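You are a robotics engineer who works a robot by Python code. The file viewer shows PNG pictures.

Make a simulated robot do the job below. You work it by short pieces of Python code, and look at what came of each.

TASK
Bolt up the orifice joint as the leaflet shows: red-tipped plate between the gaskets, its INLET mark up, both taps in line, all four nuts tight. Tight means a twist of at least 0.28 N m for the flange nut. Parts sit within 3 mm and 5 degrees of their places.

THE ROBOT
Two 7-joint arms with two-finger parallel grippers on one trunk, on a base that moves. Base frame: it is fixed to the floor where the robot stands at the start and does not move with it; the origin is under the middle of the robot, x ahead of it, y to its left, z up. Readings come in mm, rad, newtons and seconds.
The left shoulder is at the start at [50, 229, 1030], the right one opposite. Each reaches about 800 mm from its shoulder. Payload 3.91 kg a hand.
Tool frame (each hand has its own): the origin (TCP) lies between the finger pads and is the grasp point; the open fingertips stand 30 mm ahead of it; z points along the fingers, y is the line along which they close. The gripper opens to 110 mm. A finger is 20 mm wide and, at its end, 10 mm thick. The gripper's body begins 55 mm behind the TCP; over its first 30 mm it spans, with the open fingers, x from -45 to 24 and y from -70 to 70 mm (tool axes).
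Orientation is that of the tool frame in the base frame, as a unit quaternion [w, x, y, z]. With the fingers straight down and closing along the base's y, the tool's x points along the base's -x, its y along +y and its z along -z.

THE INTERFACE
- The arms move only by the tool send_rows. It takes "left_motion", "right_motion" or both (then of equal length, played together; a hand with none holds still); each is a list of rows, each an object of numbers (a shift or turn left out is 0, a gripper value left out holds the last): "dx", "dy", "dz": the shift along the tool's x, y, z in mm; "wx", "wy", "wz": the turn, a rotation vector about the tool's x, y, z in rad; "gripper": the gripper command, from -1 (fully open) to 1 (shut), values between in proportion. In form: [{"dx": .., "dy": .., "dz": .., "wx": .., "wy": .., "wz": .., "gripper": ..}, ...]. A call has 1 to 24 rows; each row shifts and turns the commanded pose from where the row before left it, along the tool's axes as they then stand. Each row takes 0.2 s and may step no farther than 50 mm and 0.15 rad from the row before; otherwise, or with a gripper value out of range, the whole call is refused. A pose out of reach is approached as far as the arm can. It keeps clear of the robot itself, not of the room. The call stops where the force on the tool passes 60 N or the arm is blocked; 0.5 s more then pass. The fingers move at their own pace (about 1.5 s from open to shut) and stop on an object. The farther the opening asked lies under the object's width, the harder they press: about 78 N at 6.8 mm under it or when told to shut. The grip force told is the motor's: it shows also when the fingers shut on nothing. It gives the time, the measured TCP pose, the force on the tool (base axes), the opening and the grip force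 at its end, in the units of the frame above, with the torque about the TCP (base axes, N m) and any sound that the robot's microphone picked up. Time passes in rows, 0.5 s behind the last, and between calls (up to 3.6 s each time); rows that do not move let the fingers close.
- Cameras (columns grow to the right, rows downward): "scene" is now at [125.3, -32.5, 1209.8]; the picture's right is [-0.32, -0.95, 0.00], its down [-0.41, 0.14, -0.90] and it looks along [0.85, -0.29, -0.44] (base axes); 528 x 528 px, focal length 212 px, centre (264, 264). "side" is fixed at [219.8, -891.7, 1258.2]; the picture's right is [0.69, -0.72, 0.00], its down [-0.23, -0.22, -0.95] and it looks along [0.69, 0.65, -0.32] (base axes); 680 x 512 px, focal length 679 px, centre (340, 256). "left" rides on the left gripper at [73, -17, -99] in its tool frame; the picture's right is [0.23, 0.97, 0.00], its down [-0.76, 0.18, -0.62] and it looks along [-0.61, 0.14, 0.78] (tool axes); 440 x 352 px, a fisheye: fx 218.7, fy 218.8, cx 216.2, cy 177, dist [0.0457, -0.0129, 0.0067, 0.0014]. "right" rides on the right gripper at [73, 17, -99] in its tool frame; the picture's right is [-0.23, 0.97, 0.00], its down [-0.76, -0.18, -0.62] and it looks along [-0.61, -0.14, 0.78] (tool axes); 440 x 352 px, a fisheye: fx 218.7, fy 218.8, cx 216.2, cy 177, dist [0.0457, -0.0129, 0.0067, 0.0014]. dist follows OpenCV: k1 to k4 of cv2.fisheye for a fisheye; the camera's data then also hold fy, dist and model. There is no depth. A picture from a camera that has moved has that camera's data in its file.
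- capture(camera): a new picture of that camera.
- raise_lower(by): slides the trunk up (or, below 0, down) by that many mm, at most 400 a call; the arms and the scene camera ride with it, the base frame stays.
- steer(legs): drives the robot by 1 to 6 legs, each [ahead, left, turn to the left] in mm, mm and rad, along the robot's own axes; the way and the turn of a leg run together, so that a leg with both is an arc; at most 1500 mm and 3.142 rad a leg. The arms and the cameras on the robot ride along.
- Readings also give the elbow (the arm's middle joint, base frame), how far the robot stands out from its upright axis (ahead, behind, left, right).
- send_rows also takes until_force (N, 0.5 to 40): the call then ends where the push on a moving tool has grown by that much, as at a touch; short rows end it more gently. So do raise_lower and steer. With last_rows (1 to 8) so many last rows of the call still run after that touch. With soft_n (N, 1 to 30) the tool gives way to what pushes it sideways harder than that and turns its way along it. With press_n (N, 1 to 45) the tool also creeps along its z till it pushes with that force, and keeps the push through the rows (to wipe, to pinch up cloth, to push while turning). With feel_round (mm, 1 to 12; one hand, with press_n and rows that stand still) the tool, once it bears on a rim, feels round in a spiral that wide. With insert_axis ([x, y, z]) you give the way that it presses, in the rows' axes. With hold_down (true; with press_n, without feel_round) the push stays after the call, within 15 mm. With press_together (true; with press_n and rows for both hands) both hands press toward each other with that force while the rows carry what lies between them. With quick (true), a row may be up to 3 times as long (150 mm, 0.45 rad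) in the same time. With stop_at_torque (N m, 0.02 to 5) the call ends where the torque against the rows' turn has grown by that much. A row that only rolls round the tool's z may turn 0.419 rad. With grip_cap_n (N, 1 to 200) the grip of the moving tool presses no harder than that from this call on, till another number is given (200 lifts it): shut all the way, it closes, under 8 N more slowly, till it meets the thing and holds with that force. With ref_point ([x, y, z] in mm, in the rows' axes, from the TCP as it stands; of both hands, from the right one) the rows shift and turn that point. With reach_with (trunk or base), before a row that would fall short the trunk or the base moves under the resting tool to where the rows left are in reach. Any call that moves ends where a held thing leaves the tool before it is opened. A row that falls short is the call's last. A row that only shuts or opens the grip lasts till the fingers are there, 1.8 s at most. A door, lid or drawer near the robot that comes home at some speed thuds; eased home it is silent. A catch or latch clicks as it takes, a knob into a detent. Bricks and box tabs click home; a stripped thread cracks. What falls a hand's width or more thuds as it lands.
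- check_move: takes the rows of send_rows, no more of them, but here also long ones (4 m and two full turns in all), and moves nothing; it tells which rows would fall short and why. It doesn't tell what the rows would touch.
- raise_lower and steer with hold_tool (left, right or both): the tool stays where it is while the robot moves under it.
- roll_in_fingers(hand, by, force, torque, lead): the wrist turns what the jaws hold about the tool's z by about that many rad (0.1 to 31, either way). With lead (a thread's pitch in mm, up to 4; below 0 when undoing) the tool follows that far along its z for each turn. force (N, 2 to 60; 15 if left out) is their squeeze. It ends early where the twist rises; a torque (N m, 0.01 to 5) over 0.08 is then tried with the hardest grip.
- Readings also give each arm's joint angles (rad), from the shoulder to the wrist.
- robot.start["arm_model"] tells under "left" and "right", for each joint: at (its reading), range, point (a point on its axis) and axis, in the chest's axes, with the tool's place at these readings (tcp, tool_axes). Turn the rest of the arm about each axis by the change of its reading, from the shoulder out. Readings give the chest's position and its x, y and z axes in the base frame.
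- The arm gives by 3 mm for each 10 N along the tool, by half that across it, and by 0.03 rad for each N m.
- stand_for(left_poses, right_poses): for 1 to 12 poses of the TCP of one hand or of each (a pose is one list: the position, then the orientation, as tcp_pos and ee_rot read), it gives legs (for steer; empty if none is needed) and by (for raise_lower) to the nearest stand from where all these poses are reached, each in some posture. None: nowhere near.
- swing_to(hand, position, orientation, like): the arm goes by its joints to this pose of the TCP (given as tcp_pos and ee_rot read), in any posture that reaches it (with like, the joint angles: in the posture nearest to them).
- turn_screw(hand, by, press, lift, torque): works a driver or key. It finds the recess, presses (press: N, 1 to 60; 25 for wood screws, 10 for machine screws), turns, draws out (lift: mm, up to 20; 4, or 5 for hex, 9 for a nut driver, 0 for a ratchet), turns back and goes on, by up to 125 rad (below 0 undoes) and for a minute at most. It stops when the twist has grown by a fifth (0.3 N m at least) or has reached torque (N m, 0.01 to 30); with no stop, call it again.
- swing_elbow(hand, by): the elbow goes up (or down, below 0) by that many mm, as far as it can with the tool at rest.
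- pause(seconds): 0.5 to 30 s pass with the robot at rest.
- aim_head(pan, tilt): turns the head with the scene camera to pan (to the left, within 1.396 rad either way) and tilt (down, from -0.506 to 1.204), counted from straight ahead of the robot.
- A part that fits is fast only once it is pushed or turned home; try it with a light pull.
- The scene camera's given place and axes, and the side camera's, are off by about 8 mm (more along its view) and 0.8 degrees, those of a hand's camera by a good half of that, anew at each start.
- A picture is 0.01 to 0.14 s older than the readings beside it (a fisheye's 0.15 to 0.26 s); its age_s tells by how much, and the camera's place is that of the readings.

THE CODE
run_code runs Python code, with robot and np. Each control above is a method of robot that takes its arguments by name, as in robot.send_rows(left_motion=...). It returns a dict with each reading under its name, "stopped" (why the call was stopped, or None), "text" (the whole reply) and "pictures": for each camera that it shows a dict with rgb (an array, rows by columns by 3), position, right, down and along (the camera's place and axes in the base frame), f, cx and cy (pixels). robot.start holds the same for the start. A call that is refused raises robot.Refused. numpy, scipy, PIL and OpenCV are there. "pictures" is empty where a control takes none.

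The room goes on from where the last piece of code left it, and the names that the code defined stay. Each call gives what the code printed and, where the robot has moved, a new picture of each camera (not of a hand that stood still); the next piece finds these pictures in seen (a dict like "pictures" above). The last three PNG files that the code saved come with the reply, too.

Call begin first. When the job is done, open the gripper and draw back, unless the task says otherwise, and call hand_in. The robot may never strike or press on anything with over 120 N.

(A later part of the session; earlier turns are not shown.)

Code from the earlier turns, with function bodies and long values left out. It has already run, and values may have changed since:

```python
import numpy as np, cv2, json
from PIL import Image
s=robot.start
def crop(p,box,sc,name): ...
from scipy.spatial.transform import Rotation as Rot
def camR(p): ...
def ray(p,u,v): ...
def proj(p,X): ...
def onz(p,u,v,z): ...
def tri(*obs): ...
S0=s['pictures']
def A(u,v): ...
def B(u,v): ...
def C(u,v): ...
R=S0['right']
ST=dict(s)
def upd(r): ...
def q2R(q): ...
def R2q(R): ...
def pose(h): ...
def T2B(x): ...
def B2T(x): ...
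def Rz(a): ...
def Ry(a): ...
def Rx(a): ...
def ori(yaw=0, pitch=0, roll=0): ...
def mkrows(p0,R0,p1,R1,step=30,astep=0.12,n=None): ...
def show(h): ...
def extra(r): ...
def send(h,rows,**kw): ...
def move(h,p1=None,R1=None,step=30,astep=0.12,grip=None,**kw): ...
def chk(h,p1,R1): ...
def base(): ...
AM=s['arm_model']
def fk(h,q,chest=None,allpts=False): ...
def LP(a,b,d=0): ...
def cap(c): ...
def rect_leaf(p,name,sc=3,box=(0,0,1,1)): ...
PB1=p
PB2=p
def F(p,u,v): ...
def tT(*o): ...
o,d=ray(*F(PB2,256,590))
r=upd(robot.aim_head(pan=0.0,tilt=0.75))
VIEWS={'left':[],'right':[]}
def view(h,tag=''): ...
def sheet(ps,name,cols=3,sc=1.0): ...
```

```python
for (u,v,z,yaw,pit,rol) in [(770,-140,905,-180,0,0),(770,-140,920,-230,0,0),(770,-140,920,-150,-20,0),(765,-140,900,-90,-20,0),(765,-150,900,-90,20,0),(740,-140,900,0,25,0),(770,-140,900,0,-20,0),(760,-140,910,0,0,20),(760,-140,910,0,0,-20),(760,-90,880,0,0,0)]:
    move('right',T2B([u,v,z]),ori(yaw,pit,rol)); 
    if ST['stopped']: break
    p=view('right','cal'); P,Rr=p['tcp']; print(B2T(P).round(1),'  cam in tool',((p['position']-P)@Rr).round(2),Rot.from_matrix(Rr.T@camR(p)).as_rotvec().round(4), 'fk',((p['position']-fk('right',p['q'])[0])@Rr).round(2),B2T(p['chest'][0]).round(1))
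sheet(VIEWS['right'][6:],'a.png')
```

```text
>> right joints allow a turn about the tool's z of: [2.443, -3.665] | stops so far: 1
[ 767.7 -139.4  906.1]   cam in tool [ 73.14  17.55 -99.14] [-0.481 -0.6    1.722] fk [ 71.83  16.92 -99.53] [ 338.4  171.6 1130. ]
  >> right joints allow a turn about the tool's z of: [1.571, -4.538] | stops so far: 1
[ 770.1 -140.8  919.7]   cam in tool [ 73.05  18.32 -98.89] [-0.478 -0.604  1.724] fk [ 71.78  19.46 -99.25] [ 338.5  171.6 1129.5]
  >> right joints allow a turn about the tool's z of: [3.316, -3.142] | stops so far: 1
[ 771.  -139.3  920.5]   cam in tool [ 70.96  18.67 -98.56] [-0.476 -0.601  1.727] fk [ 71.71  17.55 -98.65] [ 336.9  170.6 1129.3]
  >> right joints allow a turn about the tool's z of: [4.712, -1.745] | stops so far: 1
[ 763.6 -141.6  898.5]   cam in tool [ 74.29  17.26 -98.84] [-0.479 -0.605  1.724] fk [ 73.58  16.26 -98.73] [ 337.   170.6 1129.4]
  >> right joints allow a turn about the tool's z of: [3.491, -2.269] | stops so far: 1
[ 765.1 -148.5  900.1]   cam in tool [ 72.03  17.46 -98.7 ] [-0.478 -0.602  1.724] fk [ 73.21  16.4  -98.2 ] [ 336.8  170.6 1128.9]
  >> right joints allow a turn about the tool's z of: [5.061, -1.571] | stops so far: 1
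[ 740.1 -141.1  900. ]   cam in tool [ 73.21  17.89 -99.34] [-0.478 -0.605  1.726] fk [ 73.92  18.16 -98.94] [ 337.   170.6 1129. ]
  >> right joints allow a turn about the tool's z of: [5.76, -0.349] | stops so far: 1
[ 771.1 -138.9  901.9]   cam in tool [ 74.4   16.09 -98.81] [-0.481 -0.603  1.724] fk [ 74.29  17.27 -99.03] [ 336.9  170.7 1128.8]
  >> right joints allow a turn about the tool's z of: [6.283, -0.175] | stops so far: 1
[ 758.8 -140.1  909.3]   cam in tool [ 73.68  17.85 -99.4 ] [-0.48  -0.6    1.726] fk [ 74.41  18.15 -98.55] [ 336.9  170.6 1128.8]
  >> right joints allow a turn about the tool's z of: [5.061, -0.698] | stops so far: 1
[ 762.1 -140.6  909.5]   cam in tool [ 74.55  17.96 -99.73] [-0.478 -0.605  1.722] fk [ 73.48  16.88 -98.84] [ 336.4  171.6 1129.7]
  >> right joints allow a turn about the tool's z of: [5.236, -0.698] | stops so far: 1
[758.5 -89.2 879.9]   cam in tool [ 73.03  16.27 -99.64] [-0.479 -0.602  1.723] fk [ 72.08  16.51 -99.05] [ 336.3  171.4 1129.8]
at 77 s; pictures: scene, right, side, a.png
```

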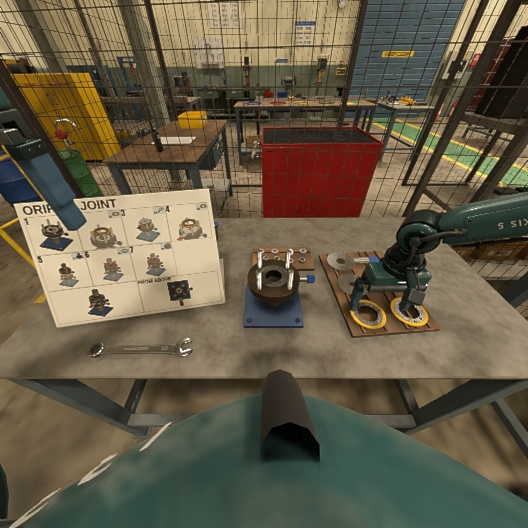

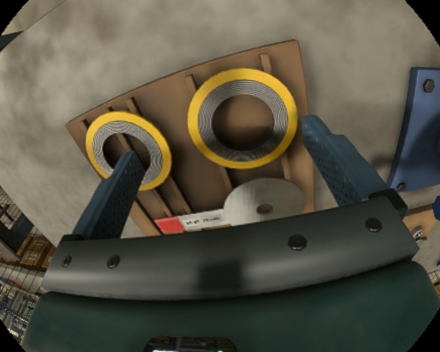

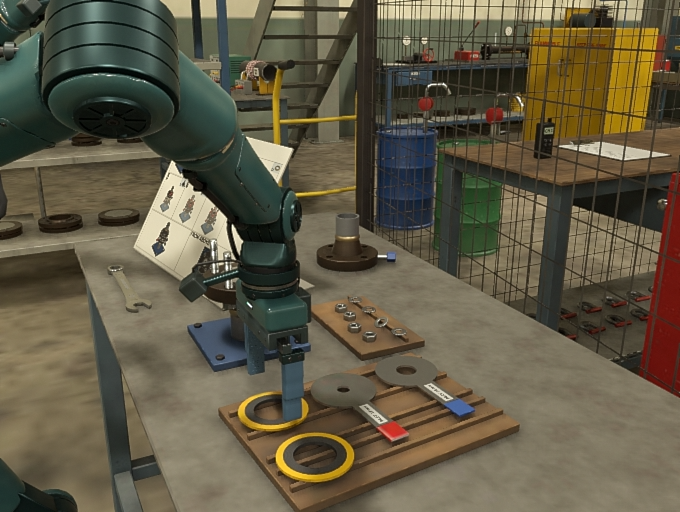

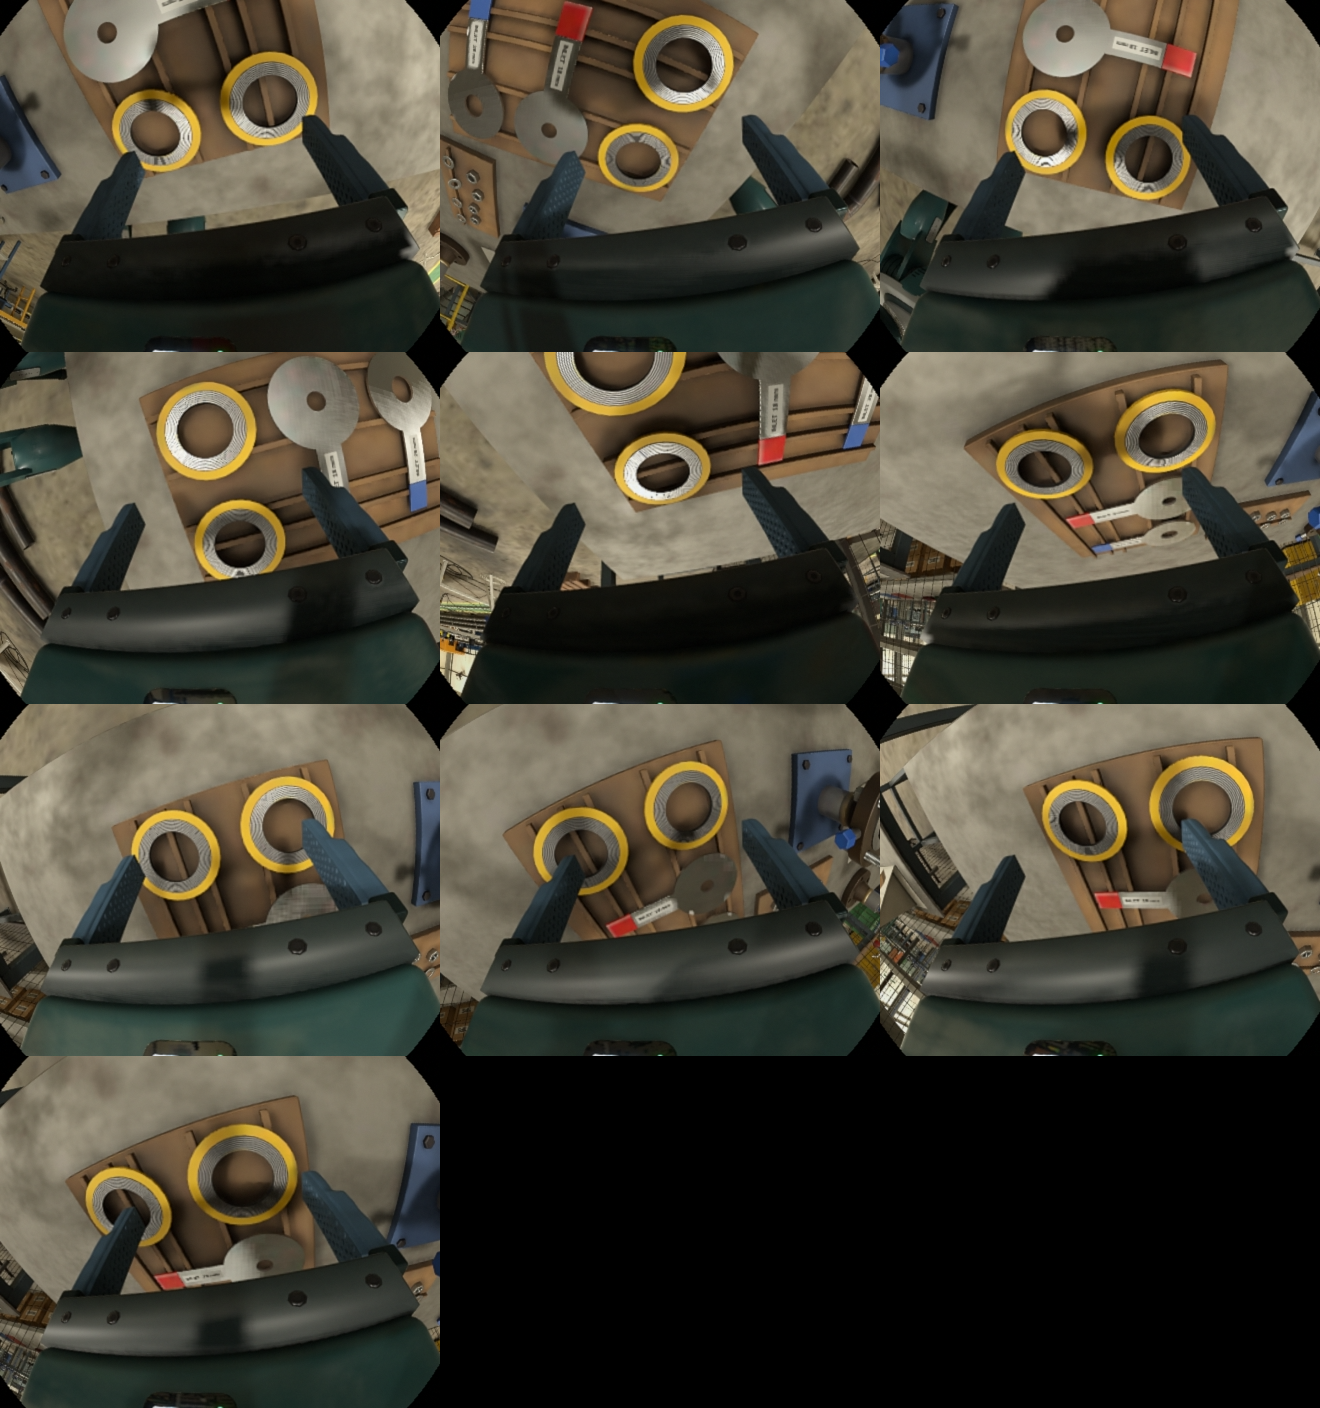

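```python
from scipy.optimize import least_squares
from scipy.ndimage import map_coordinates, gaussian_filter
NOM={}
def nominal(h):
    vs=VIEWS[h]
    t=np.mean([(p['position']-p['tcp'][0])@p['tcp'][1] for p in vs],0)
    R=Rot.from_matrix(np.array([p['tcp'][1].T@camR(p) for p in vs])).mean().as_matrix()
    return t,R
NOM['right']=nominal('right'); print(NOM['right'])
NOM['right']=(np.array([73.2,17.0,-99.2]),NOM['right'][1])
CH=(np.mean([p['chest'][0] for p in VIEWS['right']],0),Rot.from_matrix(np.array([p['chest'][1] for p in VIEWS['right']])).mean().as_matrix()); print(B2T(CH[0]))
def fuse(p,ch=None):
    h=p['hand']; t,Rc=NOM[h]
    P1,R1=p['tcp']; R2=camR(p)@Rc.T; P3,R3=fk(h,p['q'],ch or p['chest'])
    Rm=Rot.from_matrix(np.array([R1,R2,R3])).mean().as_matrix()
    P2=p['position']-Rm@t
    p['parts']=(P1,P2,P3,R1,R2,R3)
    p['P']=(P1+P2+P3)/3; p['R']=Rm
    return p
for p in VIEWS['right']: fuse(p,CH)
D=np.array([[ (p['parts'][0]-p['parts'][1]),(p['parts'][0]-p['parts'][2]),(p['parts'][1]-p['parts'][2])] for p in VIEWS['right']]); print('mean',D.mean(0),'std',D.std(0))
rv=lambda a,b: Rot.from_matrix(a@b.T).as_rotvec()*1000
D=np.array([[ rv(p['parts'][3],p['parts'][4]),rv(p['parts'][3],p['parts'][5]),rv(p['parts'][4],p['parts'][5])] for p in VIEWS['right']]); print('mean',D.mean(0),'std',D.std(0))
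CAL={'right':np.zeros(6),'left':np.zeros(6)}
def camof(p,cal=None,dp=None):
    h=p['hand']; cal=CAL[h] if cal is None else cal
    t,Rc=NOM[h]; P,R=p['P'],p['R']
    if dp is not None: P=P+dp[:3]; R=Rot.from_rotvec(dp[3:]/1000).as_matrix()@R
    Rw=R@Rot.from_rotvec(cal[3:6]/1000).as_matrix()@Rc
    c={k:p[k] for k in('f','fy','cx','cy','dist','model','rgb')}
    c.update(position=P+R@(t+cal[:3]),right=Rw[:,0],down=Rw[:,1],along=Rw[:,2]); return c
def rays(c,uv):
    uv=np.atleast_2d(uv); x=(uv[:,0]-c['cx'])/c['f']; y=(uv[:,1]-c['cy'])/c.get('fy',c['f'])
    if c.get('model')=='fisheye':
        td=np.maximum(np.hypot(x,y),1e-9);k=c['dist'];t=td.copy()
        for i in range(6): t-=(t*(1+k[0]*t**2+k[1]*t**4+k[2]*t**6+k[3]*t**8)-td)/(1+3*k[0]*t**2+5*k[1]*t**4+7*k[2]*t**6+9*k[3]*t**8)
        d=np.stack([x/td*np.sin(t),y/td*np.sin(t),np.cos(t)],1)
    else: d=np.stack([x,y,np.ones_like(x)],1); d/=np.linalg.norm(d,axis=1,keepdims=True)
    return d@camR(c).T
def onplane(c,uv,z):
    d=rays(c,uv); o=np.array(c['position']); return o+d*((z-o[2])/d[:,2])[:,None]
def yellow(rgb):
    a=np.asarray(rgb).astype(float); return np.minimum(a[...,0],a[...,1]*1.25)-a[...,2]
def ring_edges(c,ctr,r0=24,r1=48,n=72):
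    Y=yellow(c['rgb']); rs=np.arange(r0,r1,0.1); inn=[];out=[]
    for a in np.linspace(0,2*np.pi,n,endpoint=False):
        X=ctr+np.outer(rs,[np.cos(a),np.sin(a),0]); uv=proj(c,X)
        if uv.min()<2 or uv[:,0].max()>437 or uv[:,1].max()>349: continue
        y=map_coordinates(Y,[uv[:,1],uv[:,0]],order=1); k=np.argmax(y)
        if y[k]<120: continue
        i=k
        th=(y[k]+10)/2
        while i>0 and y[i]>th: i-=1
        j=k; th2=(y[k]+60)/2
        while j<len(y)-1 and y[j]>th2: j+=1
        if i>0 and j<len(y)-1 and 4.5<(j-i)*0.1<11: inn.append(uv[i]); out.append(uv[j])
    return np.array(inn),np.array(out)
G=[T2B([756,-90,827]),T2B([762,-196,827])]
def fitc(X):
    A_=np.c_[2*X[:,:2],np.ones(len(X))]; k=np.linalg.lstsq(A_,(X[:,:2]**2).sum(1),rcond=None)[0]; return k[:2],np.sqrt(k[2]+k[0]**2+k[1]**2)
for p in VIEWS['right']:
    c=camof(p); o=[]
    for g in G:
        inn,out=ring_edges(c,g,20,54)
        if len(inn)>20:
            cc,r=fitc(onplane(c,inn,827)); inn,out=ring_edges(c,np.r_[cc,827]); cc,r=fitc(onplane(c,inn,827)); c2,r2=fitc(onplane(c,out,827))
            o.append((B2T(np.r_[cc,0])[:2].round(1).tolist(),round(r,1),round(r2,1),len(inn)))
        p.setdefault('rings',[]).append((inn,out))
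    print(o)
```

```text
(array([ 73.341,  17.211, -99.222]), array([[-0.228, -0.761, -0.607],
       [ 0.974, -0.178, -0.142],
       [-0.001, -0.623,  0.782]]))
[ 336.964  171.187 1129.2  ]
mean [[ 0.527 -0.233 -0.059]
 [-0.201  0.049 -0.052]
 [-0.727  0.283  0.008]] std [[0.716 1.128 0.617]
 [0.671 0.792 0.794]
 [0.566 0.606 0.761]]
mean [[ 0.01   0.131 -0.027]
 [ 0.181 -0.283  0.392]
 [ 0.171 -0.414  0.419]] std [[1.504 1.308 1.55 ]
 [1.35  1.387 0.985]
 [1.43  1.317 1.196]]
[([760.7, -77.3], np.float64(34.9), np.float64(42.6), 72), ([768.3, -184.6], np.float64(34.7), np.float64(42.4), 72)]
[([757.8, -76.4], np.float64(34.9), np.float64(42.4), 64), ([765.0, -183.1], np.float64(34.7), np.float64(42.2), 59)]
[([759.5, -77.5], np.float64(35.5), np.float64(43.3), 58), ([767.1, -186.0], np.float64(35.3), np.float64(43.0), 67)]
[([760.9, -75.0], np.float64(35.1), np.float64(42.7), 51), ([766.5, -183.0], np.float64(35.0), np.float64(42.7), 72)]
[([763.5, -77.2], np.float64(35.0), np.float64(42.5), 72), ([769.0, -185.2], np.float64(35.2), np.float64(42.9), 72)]
[([765.4, -79.0], np.float64(35.0), np.float64(42.5), 72), ([771.5, -186.7], np.float64(35.1), np.float64(42.8), 72)]
[([764.5, -80.5], np.float64(35.0), np.float64(42.5), 56), ([771.2, -188.1], np.float64(35.2), np.float64(42.7), 63)]
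[([762.1, -82.3], np.float64(35.1), np.float64(42.9), 72), ([767.8, -190.3], np.float64(35.2), np.float64(42.8), 72)]
[([761.9, -79.5], np.float64(35.3), np.float64(42.8), 70), ([770.3, -188.0], np.float64(35.4), np.float64(42.9), 68)]
[([761.9, -78.7], np.float64(35.2), np.float64(42.7), 72), ([770.4, -186.8], np.float64(35.3), np.float64(42.8), 59)]
[([762.4, -76.1], np.float64(34.6), np.float64(42.0), 38), ([769.9, -183.9], np.float64(35.4), np.float64(42.9), 67)]
[([753.7, -78.2], np.float64(34.8), np.float64(42.6), 63), ([761.6, -184.4], np.float64(34.6), np.float64(42.3), 64)]
[([759.7, -76.5], np.float64(35.5), np.float64(43.2), 62), ([767.2, -185.6], np.float64(35.3), np.float64(43.0), 64)]
[([761.1, -75.9], np.float64(36.1), np.float64(43.9), 65), ([767.0, -185.3], np.float64(35.3), np.float64(42.9), 62)]
[([758.6, -78.8], np.float64(34.7), np.float64(42.1), 52), ([767.6, -187.2], np.float64(35.6), np.float64(43.3), 72)]
[([756.6, -91.2], np.float64(32.8), np.float64(41.4), 13)]
at 77 s; pictures: none, as the robot has not moved
```

```python
G=[T2B([760,-78,827]),T2B([767,-186,827])]
vs=VIEWS['right']
for p in vs:
    c=camof(p); p['rings']=[]
    for g in G:
        inn,out=ring_edges(c,g,20,54)
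        if len(inn)>20:
            cc,r=fitc(onplane(c,inn,827)); inn,out=ring_edges(c,np.r_[cc,827])
        p['rings'].append((inn,out))
def ba_res(x,vs,full=False):
    cal=x[:6];g=[x[6:9],x[9:12]];ri,ro,dz=x[12:15];res=[];e=[]
    for i,p in enumerate(vs):
        dp=x[15+6*i:21+6*i]; c=camof(p,cal,dp)
        for k,(inn,out) in enumerate(p['rings']):
            if len(inn)<20: continue
            X=onplane(c,inn,g[k][2]); e1=np.linalg.norm(X[:,:2]-g[k][:2],axis=1)-ri
            X=onplane(c,out,g[k][2]+dz); e2=np.linalg.norm(X[:,:2]-g[k][:2],axis=1)-ro
            res+= [e1/0.5,e2/0.8]; e.append((e1.std(),e2.std()))
        res.append(dp[:3]/0.35); res.append(dp[3:]/0.6)
    res.append(cal[:3]/4); res.append(cal[3:]/8)
    if full: return np.array(e)
    return np.concatenate(res)
x0=np.r_[np.zeros(6),G[0],G[1],35,42.5,-1,np.zeros(6*len(vs))]
sol=least_squares(ba_res,x0,args=(vs,),loss='soft_l1')
x=sol.x; cov=np.linalg.inv(sol.jac.T@sol.jac); sg=np.sqrt(np.diag(cov))
print('cal',x[:6],sg[:6]); print(B2T(x[6:9]),B2T(x[9:12]),x[12:15],sg[6:15]); print(x[15:].reshape(-1,6)); print(ba_res(x,vs,True).mean(0))
CAL['right']=x[:6].copy(); G=[x[6:9].copy(),x[9:12].copy()]
```

```text
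cal [-4.909 -0.722  3.587  5.595  9.177 -0.595] [0.472 0.298 0.817 0.78  0.962 2.512]
[761.1   -79.637 825.058] [ 768.464 -186.227  825.126] [34.681 42.367 -0.667] [0.242 0.382 0.869 0.194 0.302 0.869 0.197 0.241 0.06 ]
[[ -1.484   0.807   0.606   0.256   0.074  -2.024]
 [ -0.166  -1.504   1.604  -0.058   0.027  -0.391]
 [ -0.034   1.441  -0.381   0.111   0.013  -2.378]
 [  0.805  -0.904  -0.28   -0.274  -0.184  15.568]
 [  0.675  -0.018  -0.108  -0.027  -0.173  13.483]
 [ -1.013  -0.236   0.092  -0.006   0.126   6.971]
 [ -0.493  -0.02    0.39    0.277   0.089   2.403]
 [  0.391   0.582   0.083   0.892  -0.21   13.994]
 [ -0.02    0.038  -0.318  -0.557   0.166 -10.324]
 [  0.345   0.931   0.466  -0.186  -0.012 -10.436]
 [  0.232   0.194  -0.938   0.59   -0.356   0.132]
 [  2.143  -0.376   0.7     0.132  -0.095  -6.469]
 [  0.183  -0.394  -0.758  -0.208  -0.092  -1.745]
 [ -0.66    0.023  -1.763 -10.486   3.716   2.19 ]
 [ -0.022   0.354  -0.268  24.385  -0.311  -0.21 ]
 [ -3.307  -5.882   4.113 -42.338   1.501   0.449]]
[0.124 0.245]
at 77 s; pictures: none, as the robot has not moved
```

```python
CMD={h:pose(h) for h in('left','right')}
_skip=('joints allow','stops so far')
def extra(r):
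    out=[]
    for l in r['text'].split('\n'):
        k=l.split(':')[0]
        if (k in s and k!='stopped') or any(w in l for w in _skip): continue
        out.append(l)
    if out: print('  >>',' | '.join(out))
def compose(P,R,rows):
    P=P.copy();R=R.copy()
    for w in rows:
        P=P+R@np.array([w.get('dx',0),w.get('dy',0),w.get('dz',0)]); R=R@Rot.from_rotvec([w.get('wx',0),w.get('wy',0),w.get('wz',0)]).as_matrix()
    return P,R
def resync(h):
    P1,R1=pose(h); P3,R3=fk(h,ST[h+'_joint angles'],CH)
    if np.linalg.norm(P1-P3)>5: P3,R3=fk(h,ST[h+'_joint angles'])
    CMD[h]=((P1+P3)/2,Rot.from_matrix(np.array([R1,R3])).mean().as_matrix())
def send(h,rows,**kw):
    r=upd(robot.send_rows(**{h+'_motion':rows},**kw)); extra(r)
    special=any(k in kw for k in('press_n','soft_n','ref_point','reach_with'))
    if r['stopped'] or special or 'short' in r['text'] or 'commanded pose' in r['text']: resync(h)
    else:
        CMD[h]=compose(*CMD[h],rows)
        P,R=pose(h)
        if np.linalg.norm(P-CMD[h][0])>5 or np.linalg.norm(rv(R,CMD[h][1]))>30: print('  !! cmd vs measured',B2T(P-CMD[h][0]).round(1),B2T(rv(R,CMD[h][1])).round(1))
    return r
def move(h,p1=None,R1=None,step=30,astep=0.12,grip=None,n=None,**kw):
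    p0,R0=CMD[h]
    p1=p0 if p1 is None else np.asarray(p1,float); R1=R0 if R1 is None else R1
    rows=mkrows(p0,R0,p1,R1,step,astep,n)
    if grip is not None: rows[0]['gripper']=grip
    for i in range(0,len(rows),24):
        r=send(h,rows[i:i+24],**kw)
        if r['stopped']: break
    return r
def mv(h,t,R1=None,**kw): return move(h,T2B(t),R1,**kw)
def rel(h,d,**kw): return move(h,CMD[h][0]+T2B(d),None,**kw)
def wait(t=0.6):
    r=upd(robot.pause(seconds=t)); extra(r); return r
def view(h,tag='',w=0.6):
    if w: wait(w)
    p=dict(cap(h)); p['tcp']=pose(h); p['q']=list(ST[h+'_joint angles']); p['chest']=(np.array(ST['chest position']),np.array(ST['chest axes']).T); p['tag']=tag; p['hand']=h; p['width']=ST[h+'_width']; p['cmd']=CMD[h]
    if h in NOM: fuse(p,CH if np.linalg.norm(CH[0]-p['chest'][0])<2.5 else None)
    VIEWS[h].append(p); return p
OLD=VIEWS['right']; VIEWS['right']=[]
resync('right')
for (u,v,z,yaw,pit,rol) in [(760,-80,885,0,0,0),(767,-186,885,0,0,0),(760,-135,910,0,0,20),(760,-135,910,0,0,-20),(770,-135,900,0,-20,0),(740,-135,900,0,25,0),(770,-135,1000,0,0,0),(775,-135,920,-50,0,0),(765,-135,900,-90,-20,0),(765,-135,900,-90,15,0),(770,-135,905,-140,0,0),(770,-135,905,-180,0,0),(770,-135,990,-180,0,0),(770,-135,915,-180,-20,0),(770,-135,920,-230,0,0),(770,-135,920,-120,0,0)]:
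    mv('right',[u,v,z],ori(yaw,pit,rol)); 
    if ST['stopped']: break
    p=view('right','cal'); print(B2T(p['P']-p['cmd'][0]).round(1),B2T(rv(p['R'],p['cmd'][1])).round(1),B2T(p['chest'][0]).round(1))
```

```text
>> left_mean force: [-0.07, 0.15, -0.36] | right_mean force: [-0.01, 0.39, 0.03]
[-0.5 -0.3  0.1] [ 6.7 -5.   0.1] [ 336.2  171.5 1129.7]
  >> left_mean force: [-0.2, 0.02, 0.28] | right_mean force: [-0.39, 0.2, -0.31]
[ 0.2 -0.2 -0.6] [ 5.8 -4.9  0.6] [ 337.7  171.2 1129.4]
  >> left_mean force: [-0.14, 0.03, -0.02] | right_mean force: [-0.07, 0.02, 0.25]
[ 0.  -0.8 -0.1] [ 4.  -6.3  4.8] [ 337.7  171.2 1129.4]
  >> left_mean force: [-0.2, -0.18, -0.33] | right_mean force: [0.17, -0.25, -0.18]
[ 0.5 -0.1  1.8] [ 6.  -7.4  6.3] [ 337.9  170.9 1128.5]
  >> left_mean force: [0.08, 0.07, 0.0] | right_mean force: [-0.23, 0.12, -0.42]
[ 0.8 -0.6  0.1] [ 8.1 -4.7  2.2] [ 337.9  170.9 1128.5]
  >> left_mean force: [-0.17, -0.41, 0.1] | right_mean force: [0.03, -0.09, -0.07]
[ 0.7 -0.4 -0.5] [ 3.  -2.   5.6] [ 336.5  171.  1130.7]
  >> left_mean force: [0.16, 0.14, 0.44] | right_mean force: [-0.11, -0.24, 0.39]
[-0.1 -0.5  0.4] [ 4.3 -3.1  4.2] [ 335.9  171.4 1130.2]
  >> left_mean force: [0.35, 0.1, 0.18] | right_mean force: [0.04, -0.02, -0.08]
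[ 0.7  0.  -0.4] [4.8 0.5 7.1] [ 336.8  172.  1129.4]
  >> left_mean force: [0.42, -0.23, -0.14] | right_mean force: [0.37, 0.17, 0.0]
[ 0.9  0.3 -0.4] [ 3.9 -1.   4.1] [ 336.8  172.  1129.4]
  >> left_mean force: [0.34, 0.04, -0.22] | right_mean force: [0.11, 0.19, -0.37]
[ 0.7  0.6 -0.3] [ 3.4 -1.1  4.1] [ 336.8  170.  1129.1]
  >> left_mean force: [0.04, 0.04, -0.3] | right_mean force: [0.09, -0.35, -0.27]
[-0.  -0.2  0.1] [3.2 1.1 3.5] [ 338.2  170.2 1129.1]
  >> left_mean force: [0.33, -0.35, -0.18] | right_mean force: [0.35, 0.19, 0.32]
[ 0.6  0.  -0.3] [ 6.2 -1.4  4.8] [ 337.1  170.5 1129.5]
  >> left_mean force: [-0.05, -0.06, 0.11] | right_mean force: [0.05, 0.13, 0.08]
[0.4 0.1 0.2] [ 5.9 -1.1  4.7] [ 337.1  170.5 1129.5]
  >> left_mean force: [0.2, -0.08, -0.03] | right_mean force: [0.39, -0.22, -0.06]
[ 0.7 -0.7  0. ] [ 0.2 -5.5  3.5] [ 337.6  171.6 1128.8]
  >> left_mean force: [-0.34, 0.29, 0.26] | right_mean force: [-0.22, 0.18, -0.23]
[ 0.  -0.3 -1.2] [ 8.5 -7.   3.1] [ 337.6  171.6 1128.8]
  >> left_mean force: [-0.13, -0.04, 0.06] | right_mean force: [-0.03, -0.07, -0.4]
[ 0.2 -0.9 -0.9] [ 2.4 -0.9  4.8] [ 337.6  171.6 1128.3]
at 111 s; pictures: scene, right, side
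```

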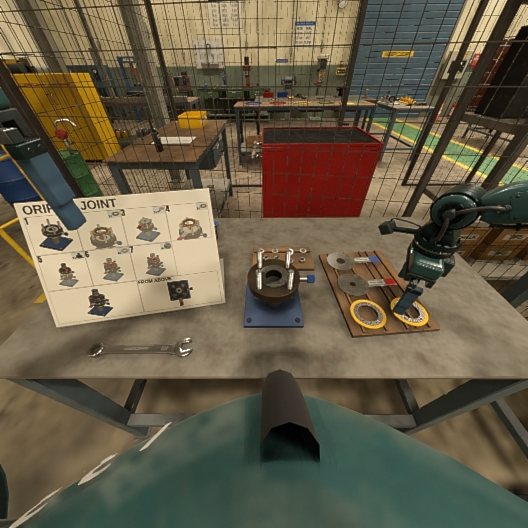

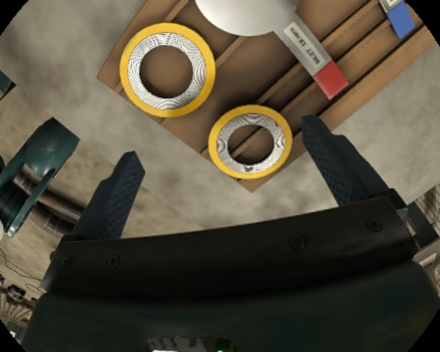

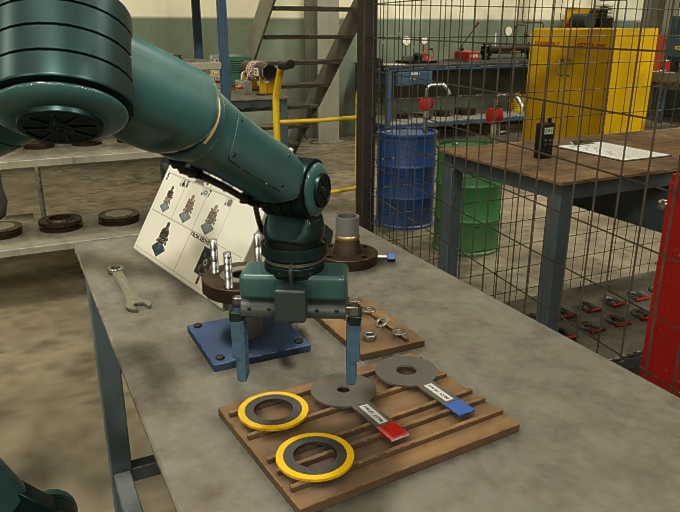

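```python
vs=VIEWS['right']
for p in vs:
    c=camof(p); p['rings']=[ring_edges(c,g) for g in G]
print([[len(a) for a,b in p['rings']] for p in vs])
x0=np.r_[CAL['right'],G[0],G[1],35,42.5,-1,np.zeros(6*len(vs))]
sol=least_squares(ba_res,x0,args=(vs,))
x=sol.x; cov=np.linalg.inv(sol.jac.T@sol.jac); sg=np.sqrt(np.diag(cov))
print('cal',x[:6],sg[:6]); print(B2T(x[6:9]),B2T(x[9:12]),x[12:15],sg[6:15]); print(x[15:].reshape(-1,6)); print(ba_res(x,vs,True).mean(0))
CAL['right']=x[:6].copy(); G=[x[6:9].copy(),x[9:12].copy()]
print('true-cmd'); 
for i,p in enumerate(vs): print(B2T(p['P']+x[15+6*i:18+6*i]-p['cmd'][0]).round(2))
```

```text
[[63, 50], [57, 65], [68, 61], [51, 72], [62, 62], [64, 66], [72, 72], [57, 72], [72, 54], [47, 71], [72, 62], [56, 64], [72, 72], [51, 59], [72, 71], [72, 72]]
cal [-4.846 -0.785  6.285  5.591  6.522 -1.196] [0.252 0.212 0.493 0.58  0.741 1.924]
[761.244 -79.55  823.051] [ 768.898 -185.901  823.02 ] [34.618 42.286 -0.623] [0.147 0.169 0.439 0.136 0.158 0.439 0.088 0.109 0.053]
[[ 0.206 -0.08   0.092  0.087 -0.043  0.034]
 [-0.242 -0.106  0.022 -0.121  0.109 -0.268]
 [ 0.296  0.476  0.234  0.21  -0.122 -0.285]
 [ 0.132 -0.027 -0.929  0.007  0.028  0.217]
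 [ 0.053 -0.047  0.01  -0.076 -0.016 -0.134]
 [ 0.051  0.088  0.571  0.109  0.281 -0.298]
 [-0.261 -0.117  0.053 -0.094  0.077 -0.004]
 [-0.465 -0.22   0.614 -0.218  0.142 -0.01 ]
 [-0.306  0.048  0.251 -0.052  0.103 -0.133]
 [ 0.075 -0.228  0.155 -0.107 -0.125  0.347]
 [ 0.308  0.307 -0.337 -0.073 -0.11  -0.576]
 [ 0.105 -0.205 -0.325 -0.12   0.009 -0.102]
 [-0.323 -0.523 -0.48  -0.319  0.13   0.132]
 [-0.39   0.319 -0.293  0.148  0.092  0.262]
 [ 0.378 -0.045  0.278  0.213 -0.177  0.524]
 [ 0.383  0.36   0.084  0.303 -0.209  0.385]]
[0.109 0.209]
true-cmd
[-0.26 -0.33  0.2 ]
[ 0.04 -0.4  -0.54]
[ 0.14 -0.3   0.12]
[ 0.59 -0.13  0.88]
[ 0.86 -0.64  0.16]
[ 0.74 -0.27  0.03]
[-0.31 -0.65  0.49]
[ 0.31 -0.32  0.2 ]
[ 0.64  0.23 -0.17]
[ 0.86  0.43 -0.11]
[ 0.15  0.15 -0.21]
[ 0.81 -0.11 -0.66]
[ 0.3  -0.47 -0.29]
[ 0.2  -0.51 -0.27]
[ 0.41 -0.17 -0.88]
[ 0.4  -0.38 -0.77]
at 111 s; pictures: none, as the robot has not moved
```

```python
_skip=('joints allow','stops so far','mean force')
dP=np.mean([p['P']-p['cmd'][0] for p in vs],0); dR=np.mean([rv(p['R'],p['cmd'][1]) for p in vs],0); print(dP,dR)
CMD['right']=(CMD['right'][0]+dP,Rot.from_rotvec(dR/1000).as_matrix()@CMD['right'][1])
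CH=(np.mean([p['chest'][0] for p in OLD+vs],0),CH[1]); print(B2T(CH[0]))
mv('right',[780,-100,1040],ori(0,0))
JV=[]
for (u,v,z,yaw,pit,rol) in [(808,158,1030,0,0,0),(770,158,1010,0,25,0),(808,130,1010,50,10,0),(808,158,1015,-90,0,0),(808,158,1030,-160,0,0)]:
    if yaw==50: 
        p0,R0=CMD['right']; r=robot.check_move(right_motion=mkrows(p0,R0,T2B([u,v,z]),ori(yaw,pit,rol),n=8)); print(r['text'])
        if 'every row' not in r['text']: continue
    mv('right',[u,v,z],ori(yaw,pit,rol)); 
    if ST['stopped']: break
    p=view('right','joint'); JV.append(p); show('right'); print(B2T(p['P']-p['cmd'][0]).round(1),B2T(rv(p['R'],p['cmd'][1])).round(1))
sheet([np.asarray(p['rgb'])[:230,60:380] for p in JV],'a.png',2,2.2)
```

```text
[ 0.261 -0.354 -0.113] [ 3.41  -4.58   3.973]
[ 337.086  171.155 1129.234]
  >> right hand out of reach, approached as far as the arm can: row 6 (row 6: joint 1, 2 at its end (1 is at the shoulder); short by 28.0 mm and 0.0 rad)
right T [ 795.2   42.7 1034.8] z [-0.002 -0.    -1.   ] y [-0.  1. -0.] F [-0.7  0.1 -0.3] M [-0.    0.01  0.01] w 110.1 g 0.1 q [-1.154, 2.564, 1.318, 1.703, -1.229, 1.513, -2.07] elb [ 636. -211. 1236.] stop None
[ 0.  -0.2 -0.3] [1.8 1.5 1.8]
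  >> right hand out of reach, approached as far as the arm can: row 1 (row 1: joint 1, 2 at its end (1 is at the shoulder); short by 26.0 mm and 0.087 rad)
right T [ 795.    45.9 1033.6] z [ 0.019  0.005 -1.   ] y [-0.     1.     0.005] F [-0.3 -0.3  0.3] M [-0.04  0.01  0.03] w 110.1 g 0.1 q [-1.15, 2.56, 1.318, 1.724, -1.243, 1.492, -2.053] elb [ 639. -211. 1235.] stop None
[-0.2  0.3 -0.1] [-1.   0.4 -0.2]
right hand would fall short: row 1, 2, 3, 4, 5, 6, 7, 8 (row 1: joint 1, 2 at its end (1 is at the shoulder); short by 8.0 mm and 0.052 rad; another posture of the arm reaches the last pose; with reach_with the robot looks for a place from which the rows are in reach)
  >> right hand out of reach, approached as far as the arm can: row 1 (row 1: joint 1, 2 at its end (1 is at the shoulder); short by 8.0 mm and 0.087 rad)
right T [ 793.9   48.  1033.4] z [ 0.019  0.005 -1.   ] y [0.026 1.    0.006] F [ 0.1 -0.7 -0.1] M [-0.05 -0.02  0.  ] w 110.1 g 0.0 q [-1.148, 2.566, 1.314, 1.723, -1.241, 1.491, -2.025] elb [ 637. -211. 1237.] stop None
[-0.2 -0.2 -0. ] [ 0.2  0.4 -0.2]
  >> right hand out of reach, approached as far as the arm can: row 1 (row 1: joint 1, 2 at its end (1 is at the shoulder); short by 4.0 mm and 0.052 rad)
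right T [ 795.4   48.9 1033.8] z [ 0.019  0.009 -1.   ] y [0.089 0.996 0.01 ] F [ 0.9  0.4 -0.7] M [-0.01  0.03 -0.02] w 110.1 g 0.1 q [-1.152, 2.562, 1.328, 1.724, -1.241, 1.497, -1.958] elb [ 635. -213. 1234.] stop None
[-0.8  0.3 -0.3] [-2.  -0.3  1. ]
at 121 s; pictures: scene, right, side, a.png
```

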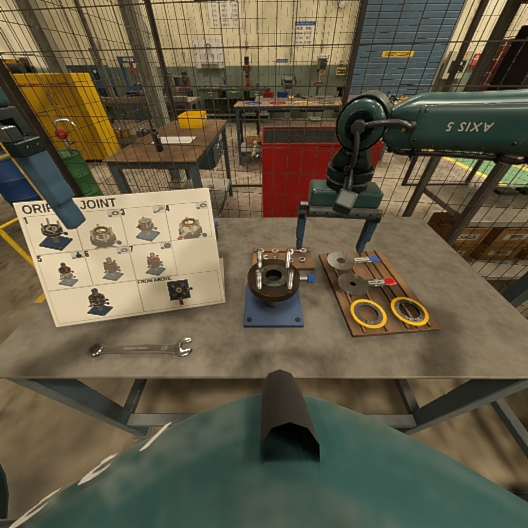

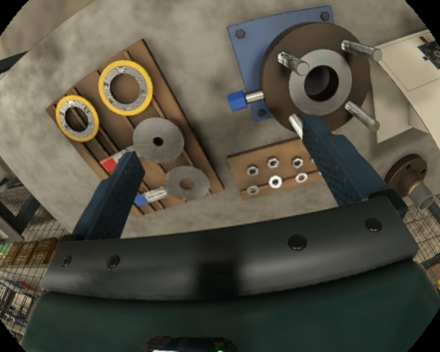

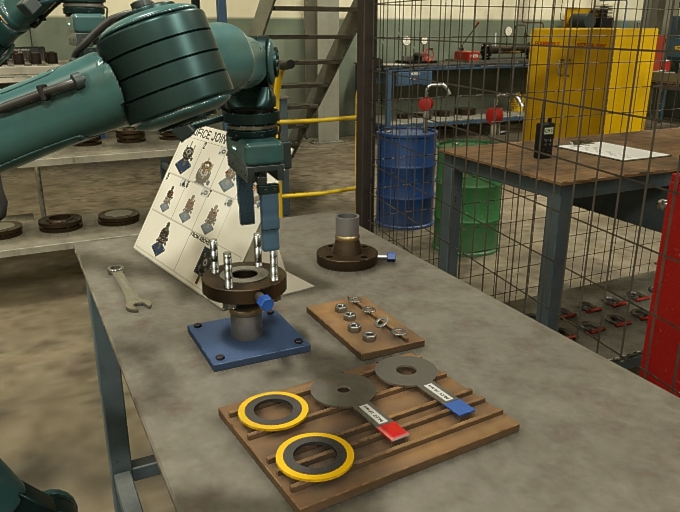

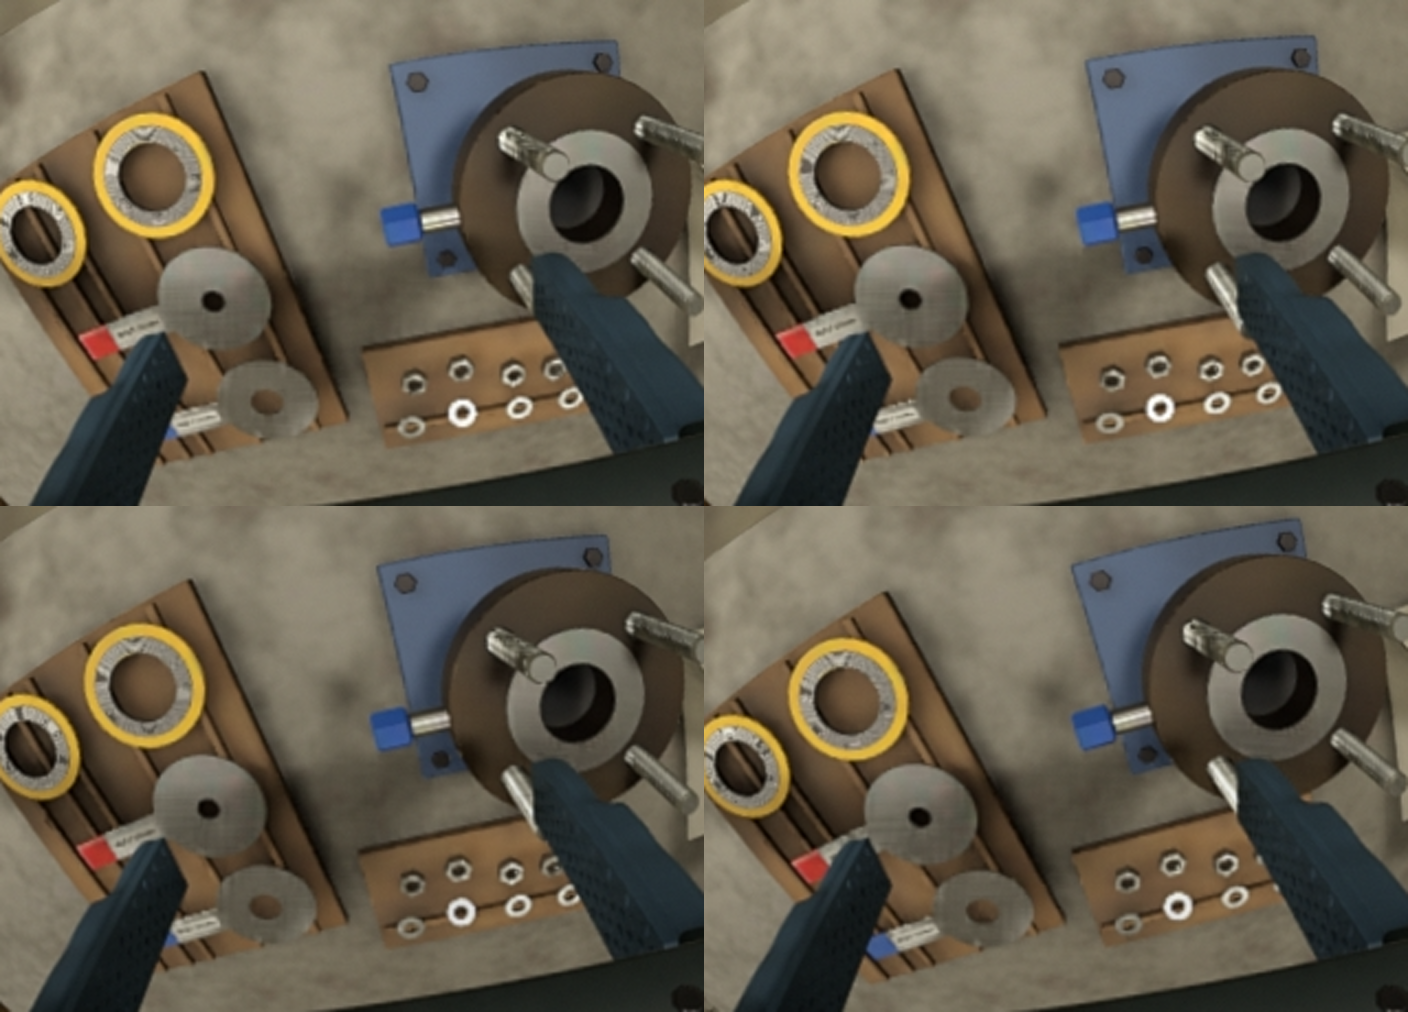

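```python
def ik(h,P,R,q0,chest=None,wq=0.0,elb=None):
    rg=np.array(AM[h]['range']); q0=np.clip(q0,rg[:,0]+0.021,rg[:,1]-0.021)
    def f(q):
        p,r,pts=fk(h,q,chest,True)
        e=[(p-P)/5,Rot.from_matrix(r@R.T).as_rotvec()*40,0.02*(q-q0)]
        if elb is not None: e.append([(pts[3][2]-elb)/100])
        return np.concatenate(e)
    so=least_squares(f,q0,bounds=(rg[:,0]+0.02,rg[:,1]-0.02))
    p,r,pts=fk(h,so.x,chest,True)
    return so.x,round(float(np.linalg.norm(p-P)),1),round(float(np.linalg.norm(rv(r,R))),1),B2T(pts[3]).round(0)
mv('right',[680,-200,1120],ori(0,0)); show('right')
q=np.array(ST['right_joint angles']); q2=q.copy(); q2[0]+=np.pi; q2[1]=np.pi-q[1]; q2[2]-=np.pi
print(q2,B2T(fk('right',q2)[0]))
for t in ([680,-200,1120],[808,158,1030],[808,158,940],[761,-80,850],[769,-186,850]):
    print(t,ik('right',T2B(t),ori(0),q2), ik('right',T2B(t),ori(0),q2,elb=1150))
```

```text
right T [ 678.  -201.  1119.7] z [ 0.006 -0.001 -1.   ] y [-0.008  1.    -0.001] F [-0.4  0.8  1.5] M [-0.04  0.01  0.03] w 110.1 g 0.0 q [-0.606, 1.801, 1.112, 1.972, -1.187, 1.929, -2.496] elb [ 445. -354. 1195.] stop None
[ 2.536  1.341 -2.03   1.972 -1.187  1.929 -2.496] [ 677.192 -201.909 1119.379]
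[680, -200, 1120] (array([ 2.53 ,  1.325, -2.032,  1.96 , -1.18 ,  1.924, -2.488]), 0.0, 0.0, array([ 447., -355., 1199.])) (array([ 2.258,  1.346, -1.72 ,  1.961, -1.214,  1.987, -2.461]), 0.1, 0.5, array([ 457., -356., 1182.]))
[808, 158, 1030] (array([ 2.018,  0.212, -1.892,  1.453, -1.106,  1.423, -2.006]), 0.0, 0.0, array([ 666., -105., 1255.])) (array([ 1.628,  0.232, -1.356,  1.453, -1.541,  1.804, -1.91 ]), 0.0, 0.0, array([ 692., -110., 1150.]))
[808, 158, 940] (array([ 1.851,  0.211, -1.942,  1.499, -1.263,  1.293, -1.947]), 0.0, 0.0, array([ 684., -105., 1206.])) (array([ 1.649,  0.258, -1.669,  1.499, -1.49 ,  1.498, -1.907]), 0.0, 0.0, array([ 691., -118., 1150.]))
[761, -80, 850] (array([ 1.798,  0.909, -2.153,  1.909, -1.568,  1.146, -2.182]), 0.0, 0.0, array([ 588., -293., 1163.])) (array([ 1.728,  0.934, -2.061,  1.909, -1.602,  1.197, -2.182]), 0.0, 0.0, array([ 584., -297., 1150.]))
[769, -186, 850] (array([ 1.871,  1.115, -2.242,  1.791, -1.524,  1.153, -2.519]), 0.0, 0.0, array([ 534., -330., 1161.])) (array([ 1.795,  1.138, -2.141,  1.791, -1.556,  1.194, -2.518]), 0.0, 0.0, array([ 531., -333., 1150.]))
at 123 s; pictures: scene, right, side
```

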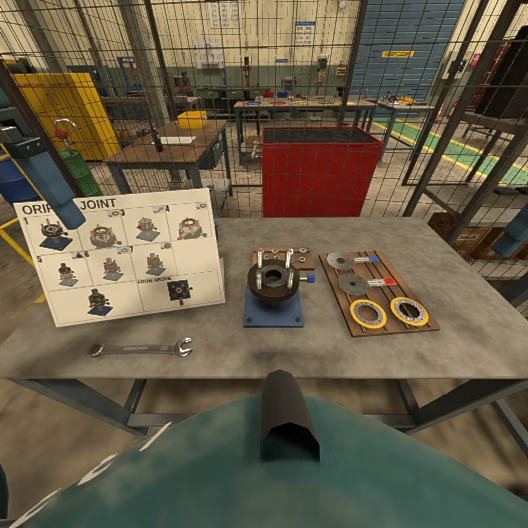

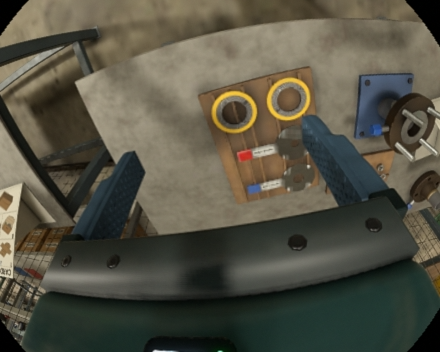

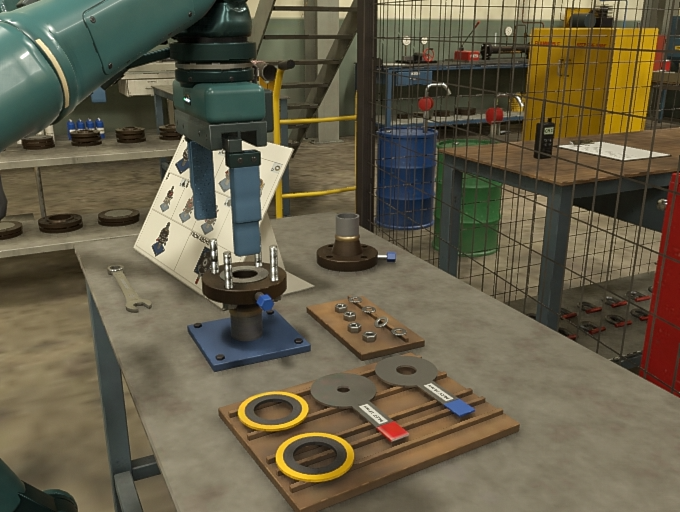

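```python
qn=ik('right',T2B([680,-200,1120]),ori(0),q2)[0]
r=upd(robot.swing_to(hand='right',position=T2B([680,-200,1120]).tolist(),orientation=R2q(ori(0)),like=qn.tolist())); extra(r); wait(); show('right'); resync('right')
def reach(h,t,R1,n=8):
    p0,R0=CMD[h]; r=robot.check_move(**{h+'_motion':mkrows(p0,R0,T2B(t),R1,n=n)}); 
    ok='every row is in reach' in r['text']
    if not ok: print('  check:',r['text'])
    return ok
JV=[]
for (u,v,z,yaw,pit,rol) in [(808,158,1030,0,0,0),(770,158,1015,0,25,0),(808,130,1015,40,10,0),(808,158,1015,-90,0,0),(808,158,1030,-160,0,0)]:
    if not reach('right',[u,v,z],ori(yaw,pit,rol)): continue
    mv('right',[u,v,z],ori(yaw,pit,rol)); 
    if ST['stopped']: break
    p=view('right','joint'); JV.append(p); show('right'); print(B2T(p['P']-p['cmd'][0]).round(1),B2T(rv(p['R'],p['cmd'][1])).round(1))
sheet([np.asarray(p['rgb'])[:230,60:380] for p in JV],'a.png',2,2.2)
```

```text
right T [ 679.2 -201.4 1119.6] z [-0.004 -0.001 -1.   ] y [-0.002  1.    -0.001] F [ 1.  -0.6  0.1] M [-0.01 -0.01 -0.03] w 110.1 g 0.0 q [2.45, 1.335, -1.939, 1.958, -1.192, 1.95, -2.484] elb [ 454. -355. 1191.] stop None
right T [ 809.   157.8 1031.1] z [ 0.002  0.002 -1.   ] y [-0.     1.     0.002] F [0.4 0.4 0.3] M [ 0.02 -0.    0.  ] w 110.1 g 0.1 q [2.009, 0.22, -1.88, 1.457, -1.121, 1.428, -2.004] elb [ 670. -107. 1255.] stop None
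[ 1.  -0.3  0.6] [ 2.  -2.8  1.6]
right T [ 771.6  157.4 1015.9] z [ 0.422  0.002 -0.907] y [-0.     1.     0.002] F [ 0.1  0.3 -0.1] M [ 0.01 -0.01  0.  ] w 110.1 g 0.1 q [2.189, 0.253, -2.004, 1.946, -1.541, 1.147, -1.491] elb [ 638. -118. 1300.] stop None
[ 1.1 -0.5  0.2] [ 2.2  0.  -0.3]
right T [ 808.3  132.3 1016.3] z [ 0.134  0.115 -0.984] y [-0.642  0.767  0.002] F [-0.5  0.6 -0.8] M [-0.01 -0.    0.  ] w 110.1 g 0.0 q [2.012, 0.393, -1.901, 1.684, -1.265, 1.232, -2.627] elb [ 655. -157. 1249.] stop None
[0.5 1.4 0.1] [ 2.8 -2.  -1.6]
right T [ 809.   158.3 1016.3] z [ 0.006  0.005 -1.   ] y [ 1.    -0.001  0.006] F [0.2 0.4 0.5] M [ 0.02 -0.02  0.  ] w 110.1 g 0.2 q [2.166, 0.134, -2.149, 1.471, -0.894, 1.225, -0.527] elb [ 649.  -83. 1293.] stop None
[0.9 0.4 0.9] [ 5.4 -5.4 -2.2]
right T [ 809.4  157.4 1031.1] z [ 0.004 -0.    -1.   ] y [ 0.345 -0.939  0.002] F [-0.  -0.5  1.1] M [0.02 0.02 0.02] w 110.1 g 0.0 q [2.251, 0.087, -2.236, 1.454, -0.768, 1.201, 0.621] elb [ 636.  -70. 1314.] stop None
[ 1.6 -0.3  0.4] [-0.3 -3.6  1.6]
at 146 s; pictures: scene, right, side, a.png
```

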